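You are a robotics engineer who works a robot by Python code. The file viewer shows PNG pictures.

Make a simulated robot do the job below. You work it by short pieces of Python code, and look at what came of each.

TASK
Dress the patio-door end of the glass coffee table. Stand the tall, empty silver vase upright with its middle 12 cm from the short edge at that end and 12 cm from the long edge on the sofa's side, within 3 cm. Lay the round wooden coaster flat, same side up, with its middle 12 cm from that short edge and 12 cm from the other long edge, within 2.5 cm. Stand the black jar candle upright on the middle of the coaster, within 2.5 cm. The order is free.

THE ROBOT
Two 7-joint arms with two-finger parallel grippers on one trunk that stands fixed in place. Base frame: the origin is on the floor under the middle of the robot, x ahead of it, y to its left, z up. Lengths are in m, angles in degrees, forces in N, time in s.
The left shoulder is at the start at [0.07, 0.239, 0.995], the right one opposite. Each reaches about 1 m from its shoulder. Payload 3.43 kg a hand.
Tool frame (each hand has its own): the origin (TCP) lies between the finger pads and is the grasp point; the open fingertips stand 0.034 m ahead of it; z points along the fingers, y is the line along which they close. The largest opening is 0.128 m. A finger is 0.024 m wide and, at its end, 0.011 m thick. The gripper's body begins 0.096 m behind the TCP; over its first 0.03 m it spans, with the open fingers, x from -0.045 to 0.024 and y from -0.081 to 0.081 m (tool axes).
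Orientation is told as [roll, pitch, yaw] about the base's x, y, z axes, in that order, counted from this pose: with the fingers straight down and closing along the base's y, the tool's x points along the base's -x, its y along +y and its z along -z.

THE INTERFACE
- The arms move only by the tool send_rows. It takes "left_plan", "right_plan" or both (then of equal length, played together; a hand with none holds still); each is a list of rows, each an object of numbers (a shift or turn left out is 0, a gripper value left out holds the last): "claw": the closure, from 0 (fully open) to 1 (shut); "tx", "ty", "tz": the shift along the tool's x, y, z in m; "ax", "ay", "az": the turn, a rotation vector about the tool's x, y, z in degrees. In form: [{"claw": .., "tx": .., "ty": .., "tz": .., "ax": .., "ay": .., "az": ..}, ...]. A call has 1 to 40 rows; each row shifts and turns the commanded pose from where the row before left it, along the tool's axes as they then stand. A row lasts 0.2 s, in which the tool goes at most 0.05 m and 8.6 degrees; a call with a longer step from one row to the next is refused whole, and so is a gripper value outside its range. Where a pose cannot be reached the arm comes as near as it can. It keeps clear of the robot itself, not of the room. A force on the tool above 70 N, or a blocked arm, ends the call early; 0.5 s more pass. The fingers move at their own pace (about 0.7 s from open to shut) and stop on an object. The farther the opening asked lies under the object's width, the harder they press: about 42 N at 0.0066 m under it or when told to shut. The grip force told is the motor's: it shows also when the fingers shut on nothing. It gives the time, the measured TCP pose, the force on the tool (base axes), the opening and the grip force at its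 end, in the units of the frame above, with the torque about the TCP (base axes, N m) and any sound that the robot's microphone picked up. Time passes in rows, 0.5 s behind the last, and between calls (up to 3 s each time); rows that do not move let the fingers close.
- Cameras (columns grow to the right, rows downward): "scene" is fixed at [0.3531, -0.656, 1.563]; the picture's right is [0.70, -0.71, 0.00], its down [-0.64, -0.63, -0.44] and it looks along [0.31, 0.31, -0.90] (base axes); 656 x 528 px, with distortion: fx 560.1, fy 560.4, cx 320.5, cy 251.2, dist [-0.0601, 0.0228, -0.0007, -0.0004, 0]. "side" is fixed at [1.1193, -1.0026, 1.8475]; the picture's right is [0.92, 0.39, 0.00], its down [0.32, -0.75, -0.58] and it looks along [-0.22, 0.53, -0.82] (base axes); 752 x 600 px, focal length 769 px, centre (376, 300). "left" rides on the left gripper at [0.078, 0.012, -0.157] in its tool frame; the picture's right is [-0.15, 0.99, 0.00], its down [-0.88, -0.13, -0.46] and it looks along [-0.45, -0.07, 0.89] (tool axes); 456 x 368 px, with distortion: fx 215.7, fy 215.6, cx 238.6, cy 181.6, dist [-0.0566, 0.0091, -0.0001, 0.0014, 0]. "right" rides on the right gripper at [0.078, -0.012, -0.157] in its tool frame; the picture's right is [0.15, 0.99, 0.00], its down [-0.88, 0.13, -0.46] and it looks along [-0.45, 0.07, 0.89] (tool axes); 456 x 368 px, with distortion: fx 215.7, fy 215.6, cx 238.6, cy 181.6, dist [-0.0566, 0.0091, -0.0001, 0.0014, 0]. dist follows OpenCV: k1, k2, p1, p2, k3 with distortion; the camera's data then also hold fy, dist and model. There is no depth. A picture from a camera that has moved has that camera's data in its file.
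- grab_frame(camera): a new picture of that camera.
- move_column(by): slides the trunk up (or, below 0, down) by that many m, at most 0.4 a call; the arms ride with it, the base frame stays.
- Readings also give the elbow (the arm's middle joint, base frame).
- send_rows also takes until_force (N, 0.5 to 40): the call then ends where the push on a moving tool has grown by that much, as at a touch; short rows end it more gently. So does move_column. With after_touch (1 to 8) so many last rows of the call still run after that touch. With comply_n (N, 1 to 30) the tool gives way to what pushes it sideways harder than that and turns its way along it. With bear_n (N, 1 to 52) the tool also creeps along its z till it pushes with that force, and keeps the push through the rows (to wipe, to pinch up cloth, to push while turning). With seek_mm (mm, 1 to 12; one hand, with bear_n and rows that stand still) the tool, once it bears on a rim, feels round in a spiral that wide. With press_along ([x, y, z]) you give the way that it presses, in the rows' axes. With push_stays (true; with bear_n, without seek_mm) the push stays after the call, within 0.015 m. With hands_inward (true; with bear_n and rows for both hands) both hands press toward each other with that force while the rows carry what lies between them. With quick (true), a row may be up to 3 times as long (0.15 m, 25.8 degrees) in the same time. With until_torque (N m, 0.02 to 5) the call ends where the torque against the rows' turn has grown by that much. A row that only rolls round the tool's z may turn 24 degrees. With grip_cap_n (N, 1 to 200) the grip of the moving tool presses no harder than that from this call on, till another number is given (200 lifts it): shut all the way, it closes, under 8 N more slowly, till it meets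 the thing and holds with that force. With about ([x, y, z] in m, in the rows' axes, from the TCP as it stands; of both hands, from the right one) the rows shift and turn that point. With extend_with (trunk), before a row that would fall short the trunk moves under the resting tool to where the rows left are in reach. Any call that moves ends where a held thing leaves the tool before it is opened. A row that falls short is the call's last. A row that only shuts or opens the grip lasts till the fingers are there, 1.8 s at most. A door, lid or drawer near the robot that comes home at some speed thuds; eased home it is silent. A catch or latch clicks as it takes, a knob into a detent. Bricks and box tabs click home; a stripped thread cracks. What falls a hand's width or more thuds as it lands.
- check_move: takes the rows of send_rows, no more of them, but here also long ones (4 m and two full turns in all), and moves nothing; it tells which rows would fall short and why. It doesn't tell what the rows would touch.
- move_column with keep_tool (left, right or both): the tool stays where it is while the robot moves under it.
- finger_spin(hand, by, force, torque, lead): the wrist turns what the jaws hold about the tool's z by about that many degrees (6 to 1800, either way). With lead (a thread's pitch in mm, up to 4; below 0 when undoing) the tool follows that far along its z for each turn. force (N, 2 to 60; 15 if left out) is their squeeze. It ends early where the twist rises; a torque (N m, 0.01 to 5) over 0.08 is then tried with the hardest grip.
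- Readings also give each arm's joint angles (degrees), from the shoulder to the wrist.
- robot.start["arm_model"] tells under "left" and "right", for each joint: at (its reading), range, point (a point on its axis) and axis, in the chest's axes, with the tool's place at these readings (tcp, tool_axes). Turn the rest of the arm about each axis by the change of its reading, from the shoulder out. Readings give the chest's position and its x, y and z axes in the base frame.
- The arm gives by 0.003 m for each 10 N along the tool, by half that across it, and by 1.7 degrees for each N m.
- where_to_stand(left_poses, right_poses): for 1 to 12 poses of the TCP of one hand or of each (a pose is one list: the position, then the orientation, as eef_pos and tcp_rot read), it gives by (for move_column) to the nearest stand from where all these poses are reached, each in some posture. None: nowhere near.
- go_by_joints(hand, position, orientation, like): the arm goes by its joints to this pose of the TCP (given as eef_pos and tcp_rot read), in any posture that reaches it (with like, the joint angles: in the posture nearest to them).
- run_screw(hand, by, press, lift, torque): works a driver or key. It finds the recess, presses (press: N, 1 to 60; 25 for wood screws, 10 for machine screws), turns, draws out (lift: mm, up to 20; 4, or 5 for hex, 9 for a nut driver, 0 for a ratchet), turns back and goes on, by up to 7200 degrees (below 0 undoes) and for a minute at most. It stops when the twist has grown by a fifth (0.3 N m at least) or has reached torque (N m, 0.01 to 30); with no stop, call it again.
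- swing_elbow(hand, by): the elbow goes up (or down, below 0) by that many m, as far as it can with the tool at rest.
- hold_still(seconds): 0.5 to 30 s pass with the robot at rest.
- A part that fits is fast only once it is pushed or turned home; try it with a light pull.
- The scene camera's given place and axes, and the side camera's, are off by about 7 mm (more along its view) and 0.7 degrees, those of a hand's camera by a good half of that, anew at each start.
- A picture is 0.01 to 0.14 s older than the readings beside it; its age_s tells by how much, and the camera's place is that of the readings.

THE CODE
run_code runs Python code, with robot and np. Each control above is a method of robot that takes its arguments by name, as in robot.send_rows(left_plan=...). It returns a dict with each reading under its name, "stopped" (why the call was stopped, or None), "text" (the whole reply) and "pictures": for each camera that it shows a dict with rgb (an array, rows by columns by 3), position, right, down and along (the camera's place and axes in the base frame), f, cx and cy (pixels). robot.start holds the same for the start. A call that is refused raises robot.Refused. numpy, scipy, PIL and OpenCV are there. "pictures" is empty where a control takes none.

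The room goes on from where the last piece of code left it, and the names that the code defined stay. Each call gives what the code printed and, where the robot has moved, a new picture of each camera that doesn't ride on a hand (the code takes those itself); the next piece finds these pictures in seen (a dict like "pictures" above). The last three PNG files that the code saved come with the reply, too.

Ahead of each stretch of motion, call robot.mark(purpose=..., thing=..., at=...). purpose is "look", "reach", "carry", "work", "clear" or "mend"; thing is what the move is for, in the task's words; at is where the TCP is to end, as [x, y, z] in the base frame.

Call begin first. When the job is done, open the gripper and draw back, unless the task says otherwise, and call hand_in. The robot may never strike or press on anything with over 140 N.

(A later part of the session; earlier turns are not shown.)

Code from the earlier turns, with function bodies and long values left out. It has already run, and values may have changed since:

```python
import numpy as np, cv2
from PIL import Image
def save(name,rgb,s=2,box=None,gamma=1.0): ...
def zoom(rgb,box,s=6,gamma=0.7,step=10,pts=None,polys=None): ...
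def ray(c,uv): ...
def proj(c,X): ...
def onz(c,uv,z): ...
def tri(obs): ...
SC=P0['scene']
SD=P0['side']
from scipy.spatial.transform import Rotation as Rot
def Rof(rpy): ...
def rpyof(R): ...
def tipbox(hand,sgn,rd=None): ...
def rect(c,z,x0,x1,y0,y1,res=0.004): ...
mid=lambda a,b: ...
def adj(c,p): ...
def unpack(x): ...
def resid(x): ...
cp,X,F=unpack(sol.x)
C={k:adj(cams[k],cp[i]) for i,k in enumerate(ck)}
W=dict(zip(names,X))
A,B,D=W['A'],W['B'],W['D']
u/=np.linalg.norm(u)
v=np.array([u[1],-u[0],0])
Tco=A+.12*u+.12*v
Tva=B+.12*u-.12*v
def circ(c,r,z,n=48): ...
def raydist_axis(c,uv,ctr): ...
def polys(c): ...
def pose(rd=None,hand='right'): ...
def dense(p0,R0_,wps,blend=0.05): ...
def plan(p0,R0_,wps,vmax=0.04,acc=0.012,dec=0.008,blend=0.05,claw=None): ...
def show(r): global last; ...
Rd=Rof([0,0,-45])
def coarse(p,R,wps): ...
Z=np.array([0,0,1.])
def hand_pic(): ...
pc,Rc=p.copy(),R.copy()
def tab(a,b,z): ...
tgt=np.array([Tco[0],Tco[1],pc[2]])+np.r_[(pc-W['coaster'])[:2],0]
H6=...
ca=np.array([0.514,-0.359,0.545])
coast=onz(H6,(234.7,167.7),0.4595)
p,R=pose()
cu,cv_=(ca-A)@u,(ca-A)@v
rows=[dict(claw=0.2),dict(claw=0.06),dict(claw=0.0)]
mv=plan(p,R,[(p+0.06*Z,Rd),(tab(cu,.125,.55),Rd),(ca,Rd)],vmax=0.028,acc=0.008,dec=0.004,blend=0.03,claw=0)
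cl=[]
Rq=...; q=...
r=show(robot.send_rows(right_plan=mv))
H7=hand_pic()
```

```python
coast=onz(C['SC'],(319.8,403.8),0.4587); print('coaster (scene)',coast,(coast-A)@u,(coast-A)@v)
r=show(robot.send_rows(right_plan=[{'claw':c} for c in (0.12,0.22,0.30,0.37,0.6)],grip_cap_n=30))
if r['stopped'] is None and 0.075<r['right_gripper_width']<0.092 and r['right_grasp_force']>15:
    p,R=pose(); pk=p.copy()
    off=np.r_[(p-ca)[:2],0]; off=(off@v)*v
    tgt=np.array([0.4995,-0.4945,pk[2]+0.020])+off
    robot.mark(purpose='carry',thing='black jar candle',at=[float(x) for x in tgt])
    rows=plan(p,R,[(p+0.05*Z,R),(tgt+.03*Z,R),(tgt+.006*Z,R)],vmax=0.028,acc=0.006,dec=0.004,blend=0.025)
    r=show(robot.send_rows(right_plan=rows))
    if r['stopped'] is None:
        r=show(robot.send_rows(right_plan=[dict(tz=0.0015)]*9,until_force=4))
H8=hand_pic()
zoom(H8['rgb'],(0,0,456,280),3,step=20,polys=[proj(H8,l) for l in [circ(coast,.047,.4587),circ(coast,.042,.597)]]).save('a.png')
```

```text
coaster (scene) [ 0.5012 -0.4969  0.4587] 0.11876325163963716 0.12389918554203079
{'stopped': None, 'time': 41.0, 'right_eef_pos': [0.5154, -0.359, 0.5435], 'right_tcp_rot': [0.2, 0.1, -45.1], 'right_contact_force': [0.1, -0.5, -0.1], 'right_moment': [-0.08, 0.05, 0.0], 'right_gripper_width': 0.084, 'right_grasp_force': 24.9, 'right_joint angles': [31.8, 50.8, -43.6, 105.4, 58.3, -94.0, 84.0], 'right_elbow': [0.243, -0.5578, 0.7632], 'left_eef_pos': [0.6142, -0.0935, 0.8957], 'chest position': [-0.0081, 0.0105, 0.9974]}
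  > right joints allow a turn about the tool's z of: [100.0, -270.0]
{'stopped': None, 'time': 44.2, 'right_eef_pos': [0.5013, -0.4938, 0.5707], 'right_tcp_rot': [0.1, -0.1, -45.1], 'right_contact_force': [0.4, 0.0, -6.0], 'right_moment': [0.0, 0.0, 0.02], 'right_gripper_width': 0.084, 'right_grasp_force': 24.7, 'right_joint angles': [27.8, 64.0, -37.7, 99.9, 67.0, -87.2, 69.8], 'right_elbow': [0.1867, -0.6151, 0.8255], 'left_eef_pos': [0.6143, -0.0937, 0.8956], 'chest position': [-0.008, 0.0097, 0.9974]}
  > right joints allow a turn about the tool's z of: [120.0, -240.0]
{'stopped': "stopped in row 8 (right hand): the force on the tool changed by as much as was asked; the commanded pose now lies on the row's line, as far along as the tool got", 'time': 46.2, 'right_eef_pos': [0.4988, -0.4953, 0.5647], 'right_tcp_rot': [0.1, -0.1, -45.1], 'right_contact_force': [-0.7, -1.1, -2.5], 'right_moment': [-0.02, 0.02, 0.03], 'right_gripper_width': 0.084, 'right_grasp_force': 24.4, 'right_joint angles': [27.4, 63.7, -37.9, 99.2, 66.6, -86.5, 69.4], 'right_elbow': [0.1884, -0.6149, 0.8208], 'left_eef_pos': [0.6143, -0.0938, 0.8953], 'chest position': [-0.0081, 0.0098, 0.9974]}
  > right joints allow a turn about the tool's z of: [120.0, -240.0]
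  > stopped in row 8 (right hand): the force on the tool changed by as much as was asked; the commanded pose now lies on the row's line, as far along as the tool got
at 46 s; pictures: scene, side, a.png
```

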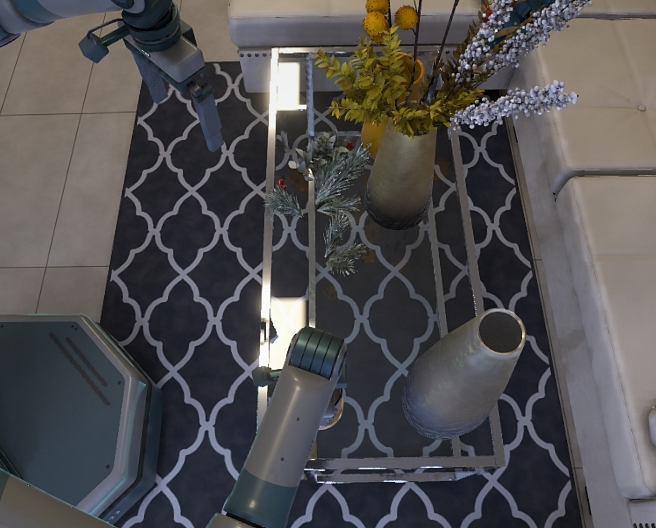

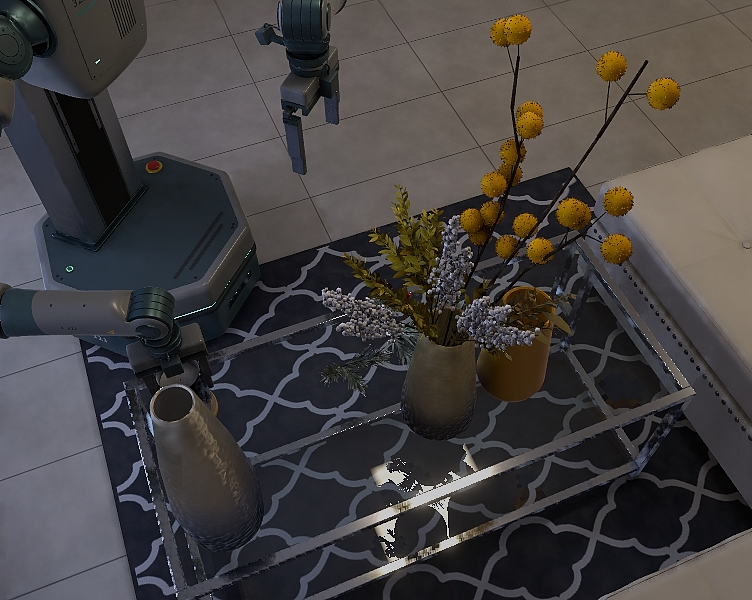

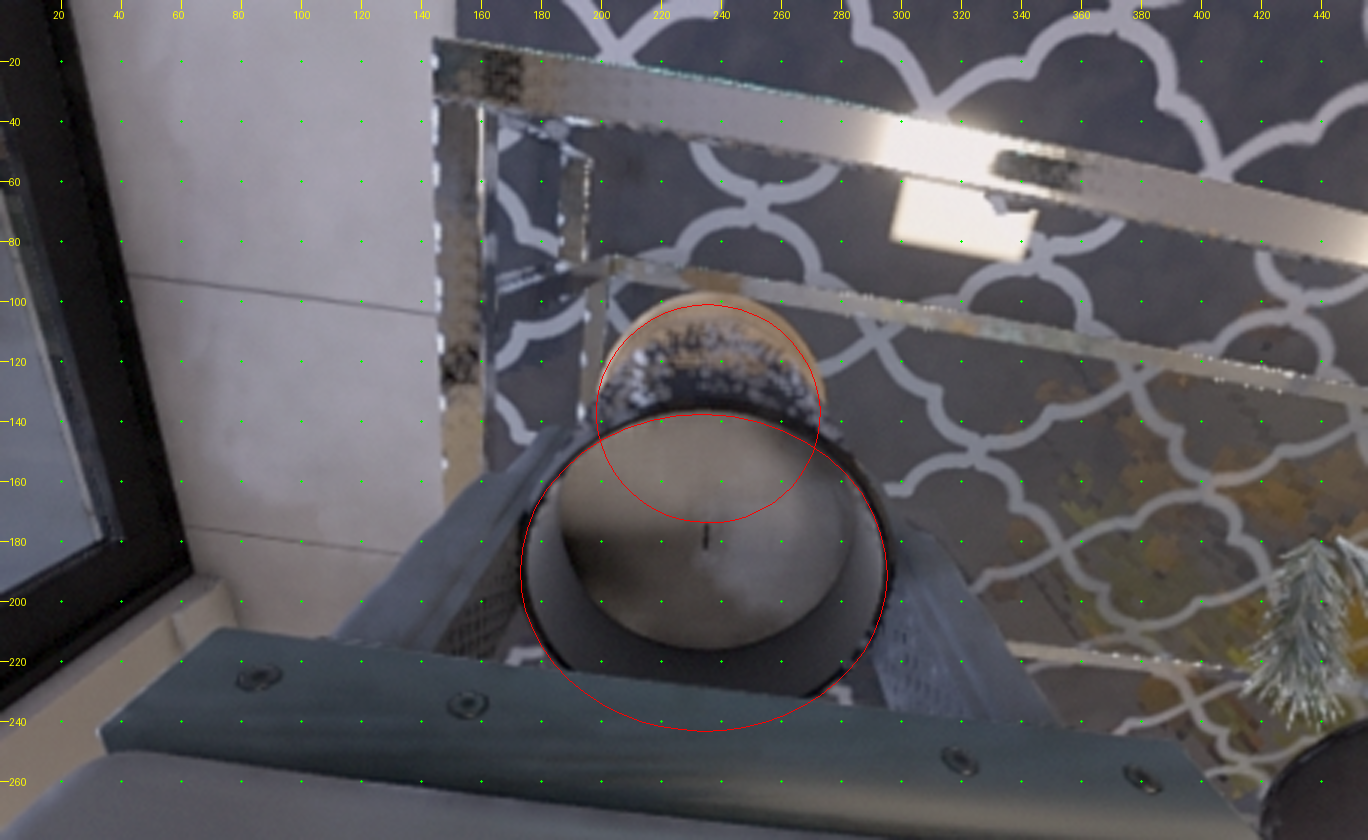

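```python
p,R=pose()
end=np.array([0.41,-0.42,0.77])
robot.mark(purpose='clear',thing='black jar candle',at=[float(x) for x in end])
rows=[dict(claw=0.33),dict(claw=0.25),dict(claw=0.1),dict(claw=0.0)]+plan(p,R,[(p+0.125*Z,R),(end,R)],vmax=0.04,acc=0.008,dec=0.01,blend=0.04,claw=0)
print(robot.check_move(right_plan=rows)['text'])
r=show(robot.send_rows(right_plan=rows))
H9=hand_pic()
S2=adj(robot.grab_frame(camera='scene')['pictures']['scene'],cp[0]); D2=adj(robot.grab_frame(camera='side')['pictures']['side'],cp[1])
def tp(c): return [proj(c,l) for l in [circ(Tco,.047,.4587),circ(Tco,.042,.597),circ(Tva,.03,.894),circ(Tva,.076,.56),np.linspace(A,B,20),np.linspace(A,A+.4*u,20),np.linspace(B,B+.4*u,20)]]
zoom(S2['rgb'],(240,280,540,490),4,polys=tp(S2)).save('a.png')
zoom(D2['rgb'],(110,330,300,600),4,.55,polys=tp(D2)).save('b.png')
Image.fromarray(np.vstack([np.hstack([cv2.absdiff(S2['rgb'],SC['rgb']),np.zeros((528,96,3),np.uint8)]),cv2.absdiff(D2['rgb'],SD['rgb'])]).astype(np.float32).__mul__(3).clip(0,255).astype(np.uint8)).save('c.png')
```

```text
every row is in reach
{'stopped': None, 'time': 50.3, 'right_eef_pos': [0.4116, -0.419, 0.7714], 'right_tcp_rot': [0.1, 0.0, -45.1], 'right_contact_force': [-0.1, 0.9, -0.5], 'right_moment': [0.0, 0.02, 0.0], 'right_gripper_width': 0.1279, 'right_grasp_force': 0.1, 'right_joint angles': [39.8, 74.6, -31.6, 128.6, 87.1, -104.2, 92.4], 'right_elbow': [0.1754, -0.6451, 0.9183], 'left_eef_pos': [0.6142, -0.0936, 0.8957], 'chest position': [-0.0089, 0.0099, 0.9978]}
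  > right joints allow a turn about the tool's z of: [70.0, -260.0]
at 50 s; pictures: scene, side, a.png, b.png, c.png
```

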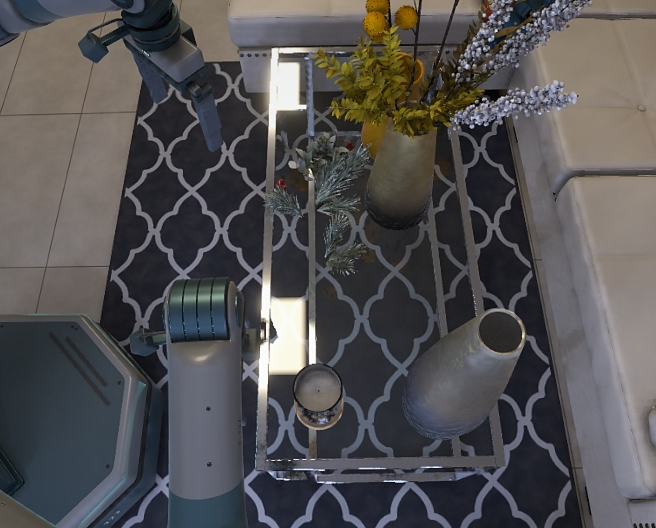

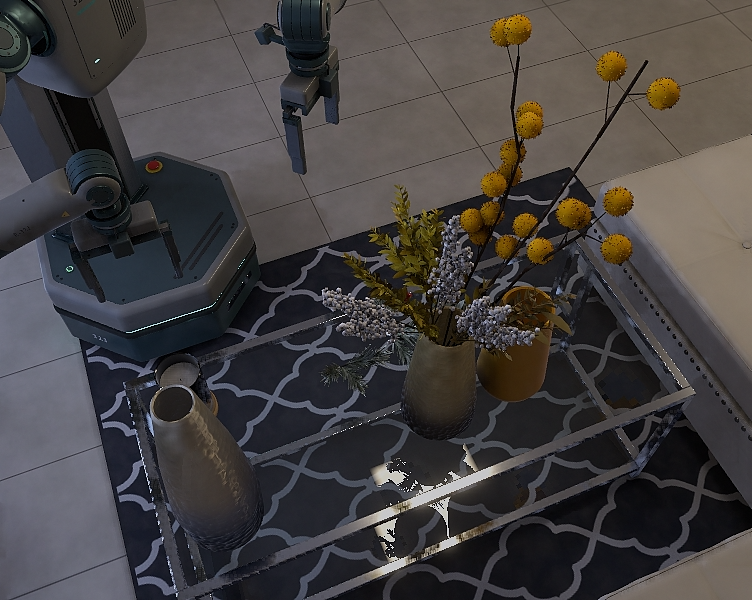

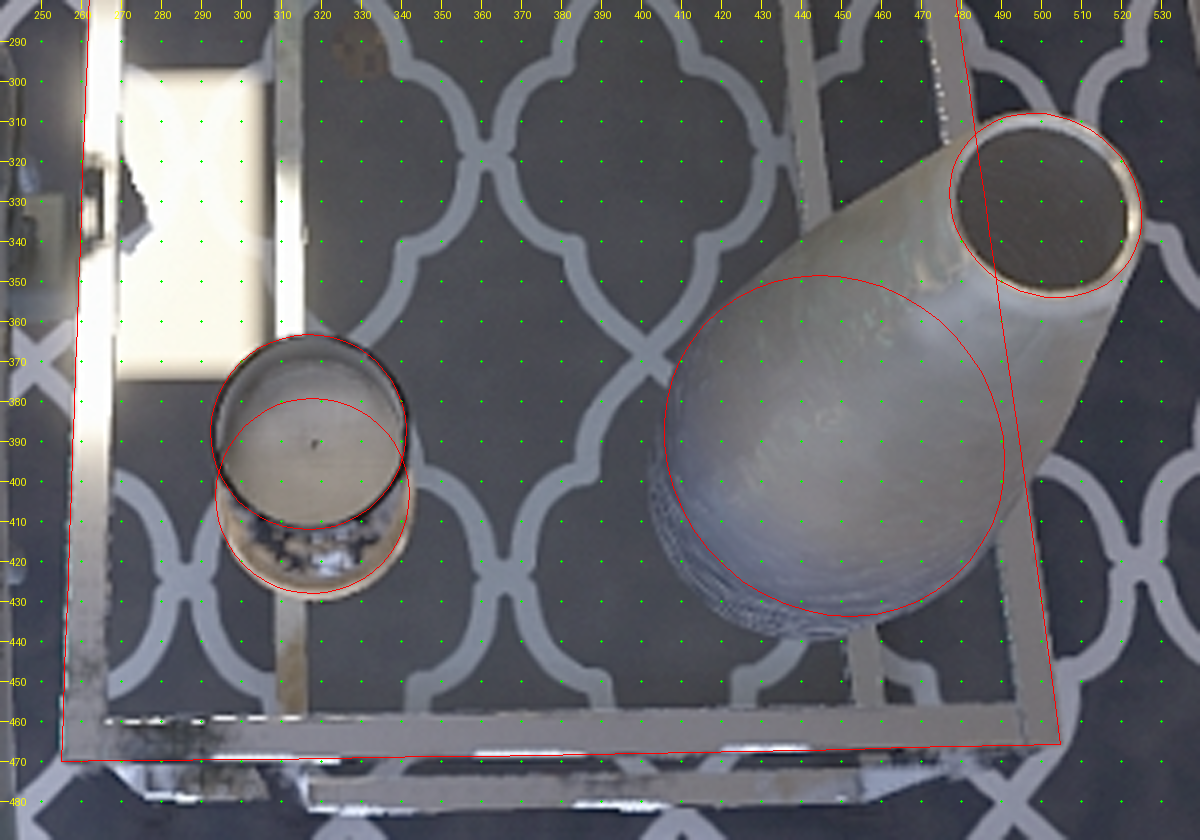

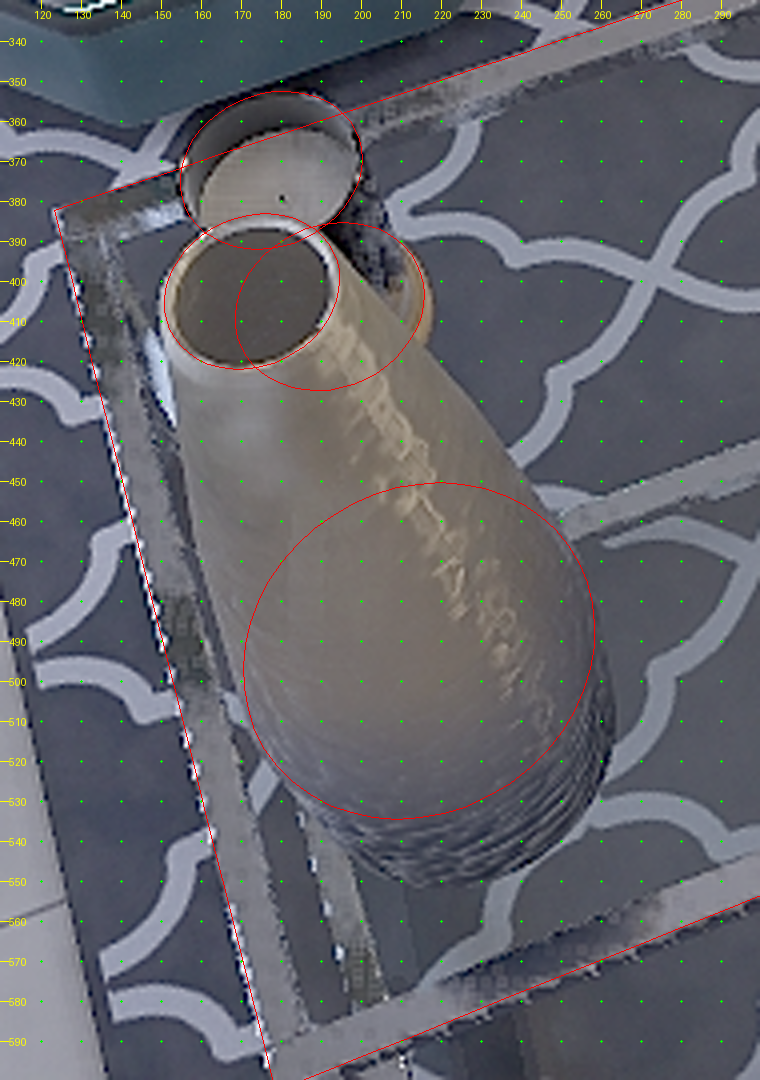

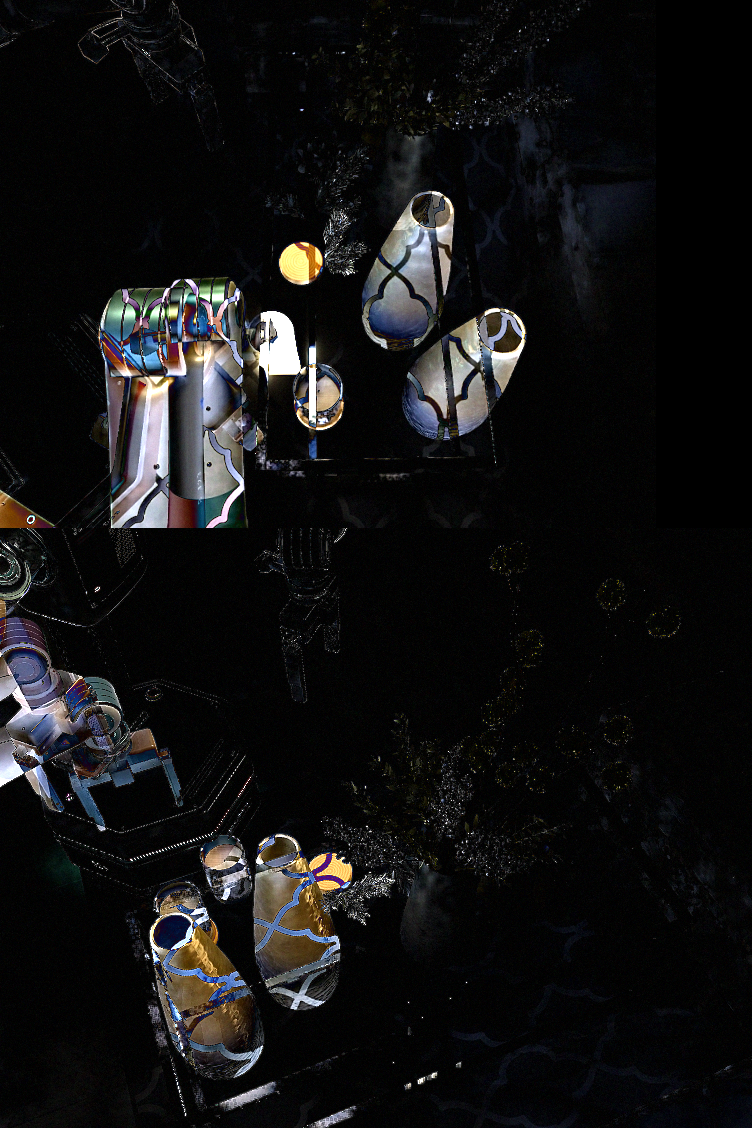

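```python
for n,a,b in [('vase',(501.3,330.8),(171.8,402.5)),('candle wick',(318.3,390.7),(180,379.3))]:
    X_,e=tri([(S2,np.array(a)),(D2,np.array(b))]); print(n,X_,'short edge',(X_-A)@u,'robot-side edge',(X_-A)@v,'sofa-side edge',(B-X_)@v)
g0=cv2.cvtColor(SC['rgb'],cv2.COLOR_RGB2GRAY).astype(np.float32);g1=cv2.cvtColor(S2['rgb'],cv2.COLOR_RGB2GRAY).astype(np.float32)
for (x,y) in [(355,252),(340,265),(335,228)]:
    m=cv2.matchTemplate(g1[y-14:y+15,x-14:x+15],g0[y-8:y+9,x-8:x+9],cv2.TM_CCOEFF_NORMED);j,i=np.unravel_index(m.argmax(),m.shape);print((x,y),i-6,j-6,m.max())
Image.fromarray(np.hstack([np.array(zoom(c_['rgb'],(280,190,380,290),7)) for c_ in (SC,S2)])).save('a.png')
```

```text
vase [ 0.6646 -0.6592  0.8947] short edge 0.11909374512947128 robot-side edge 0.3541936438980425 sofa-side edge 0.11978558363839172
candle wick [ 0.5004 -0.4955  0.5732] short edge 0.11918173559128807 robot-side edge 0.12240370849810116 sofa-side edge 0.351575519038333
(355, 252) 1 -1 0.5981659
(340, 265) 3 0 0.40698072
(335, 228) 0 0 0.34493163
at 50 s; pictures: a.png
```

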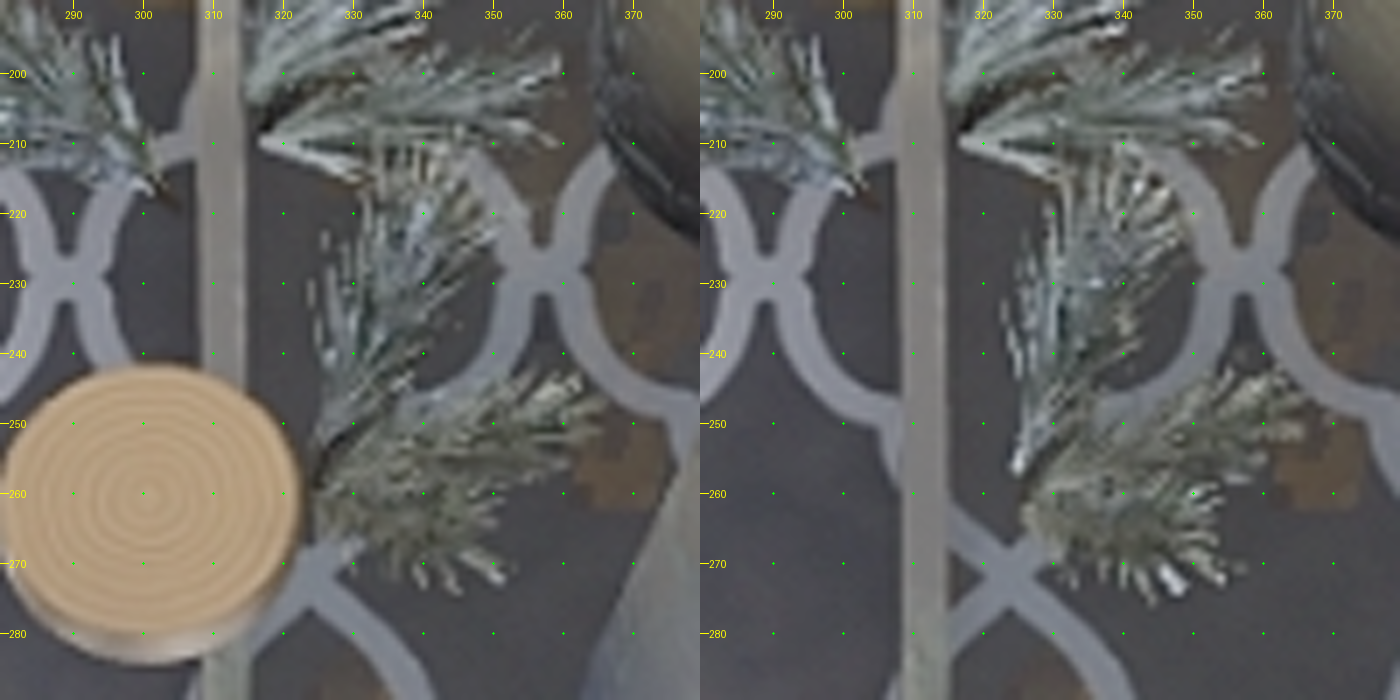

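Request:
hand_in()

```text
Handed in.
```

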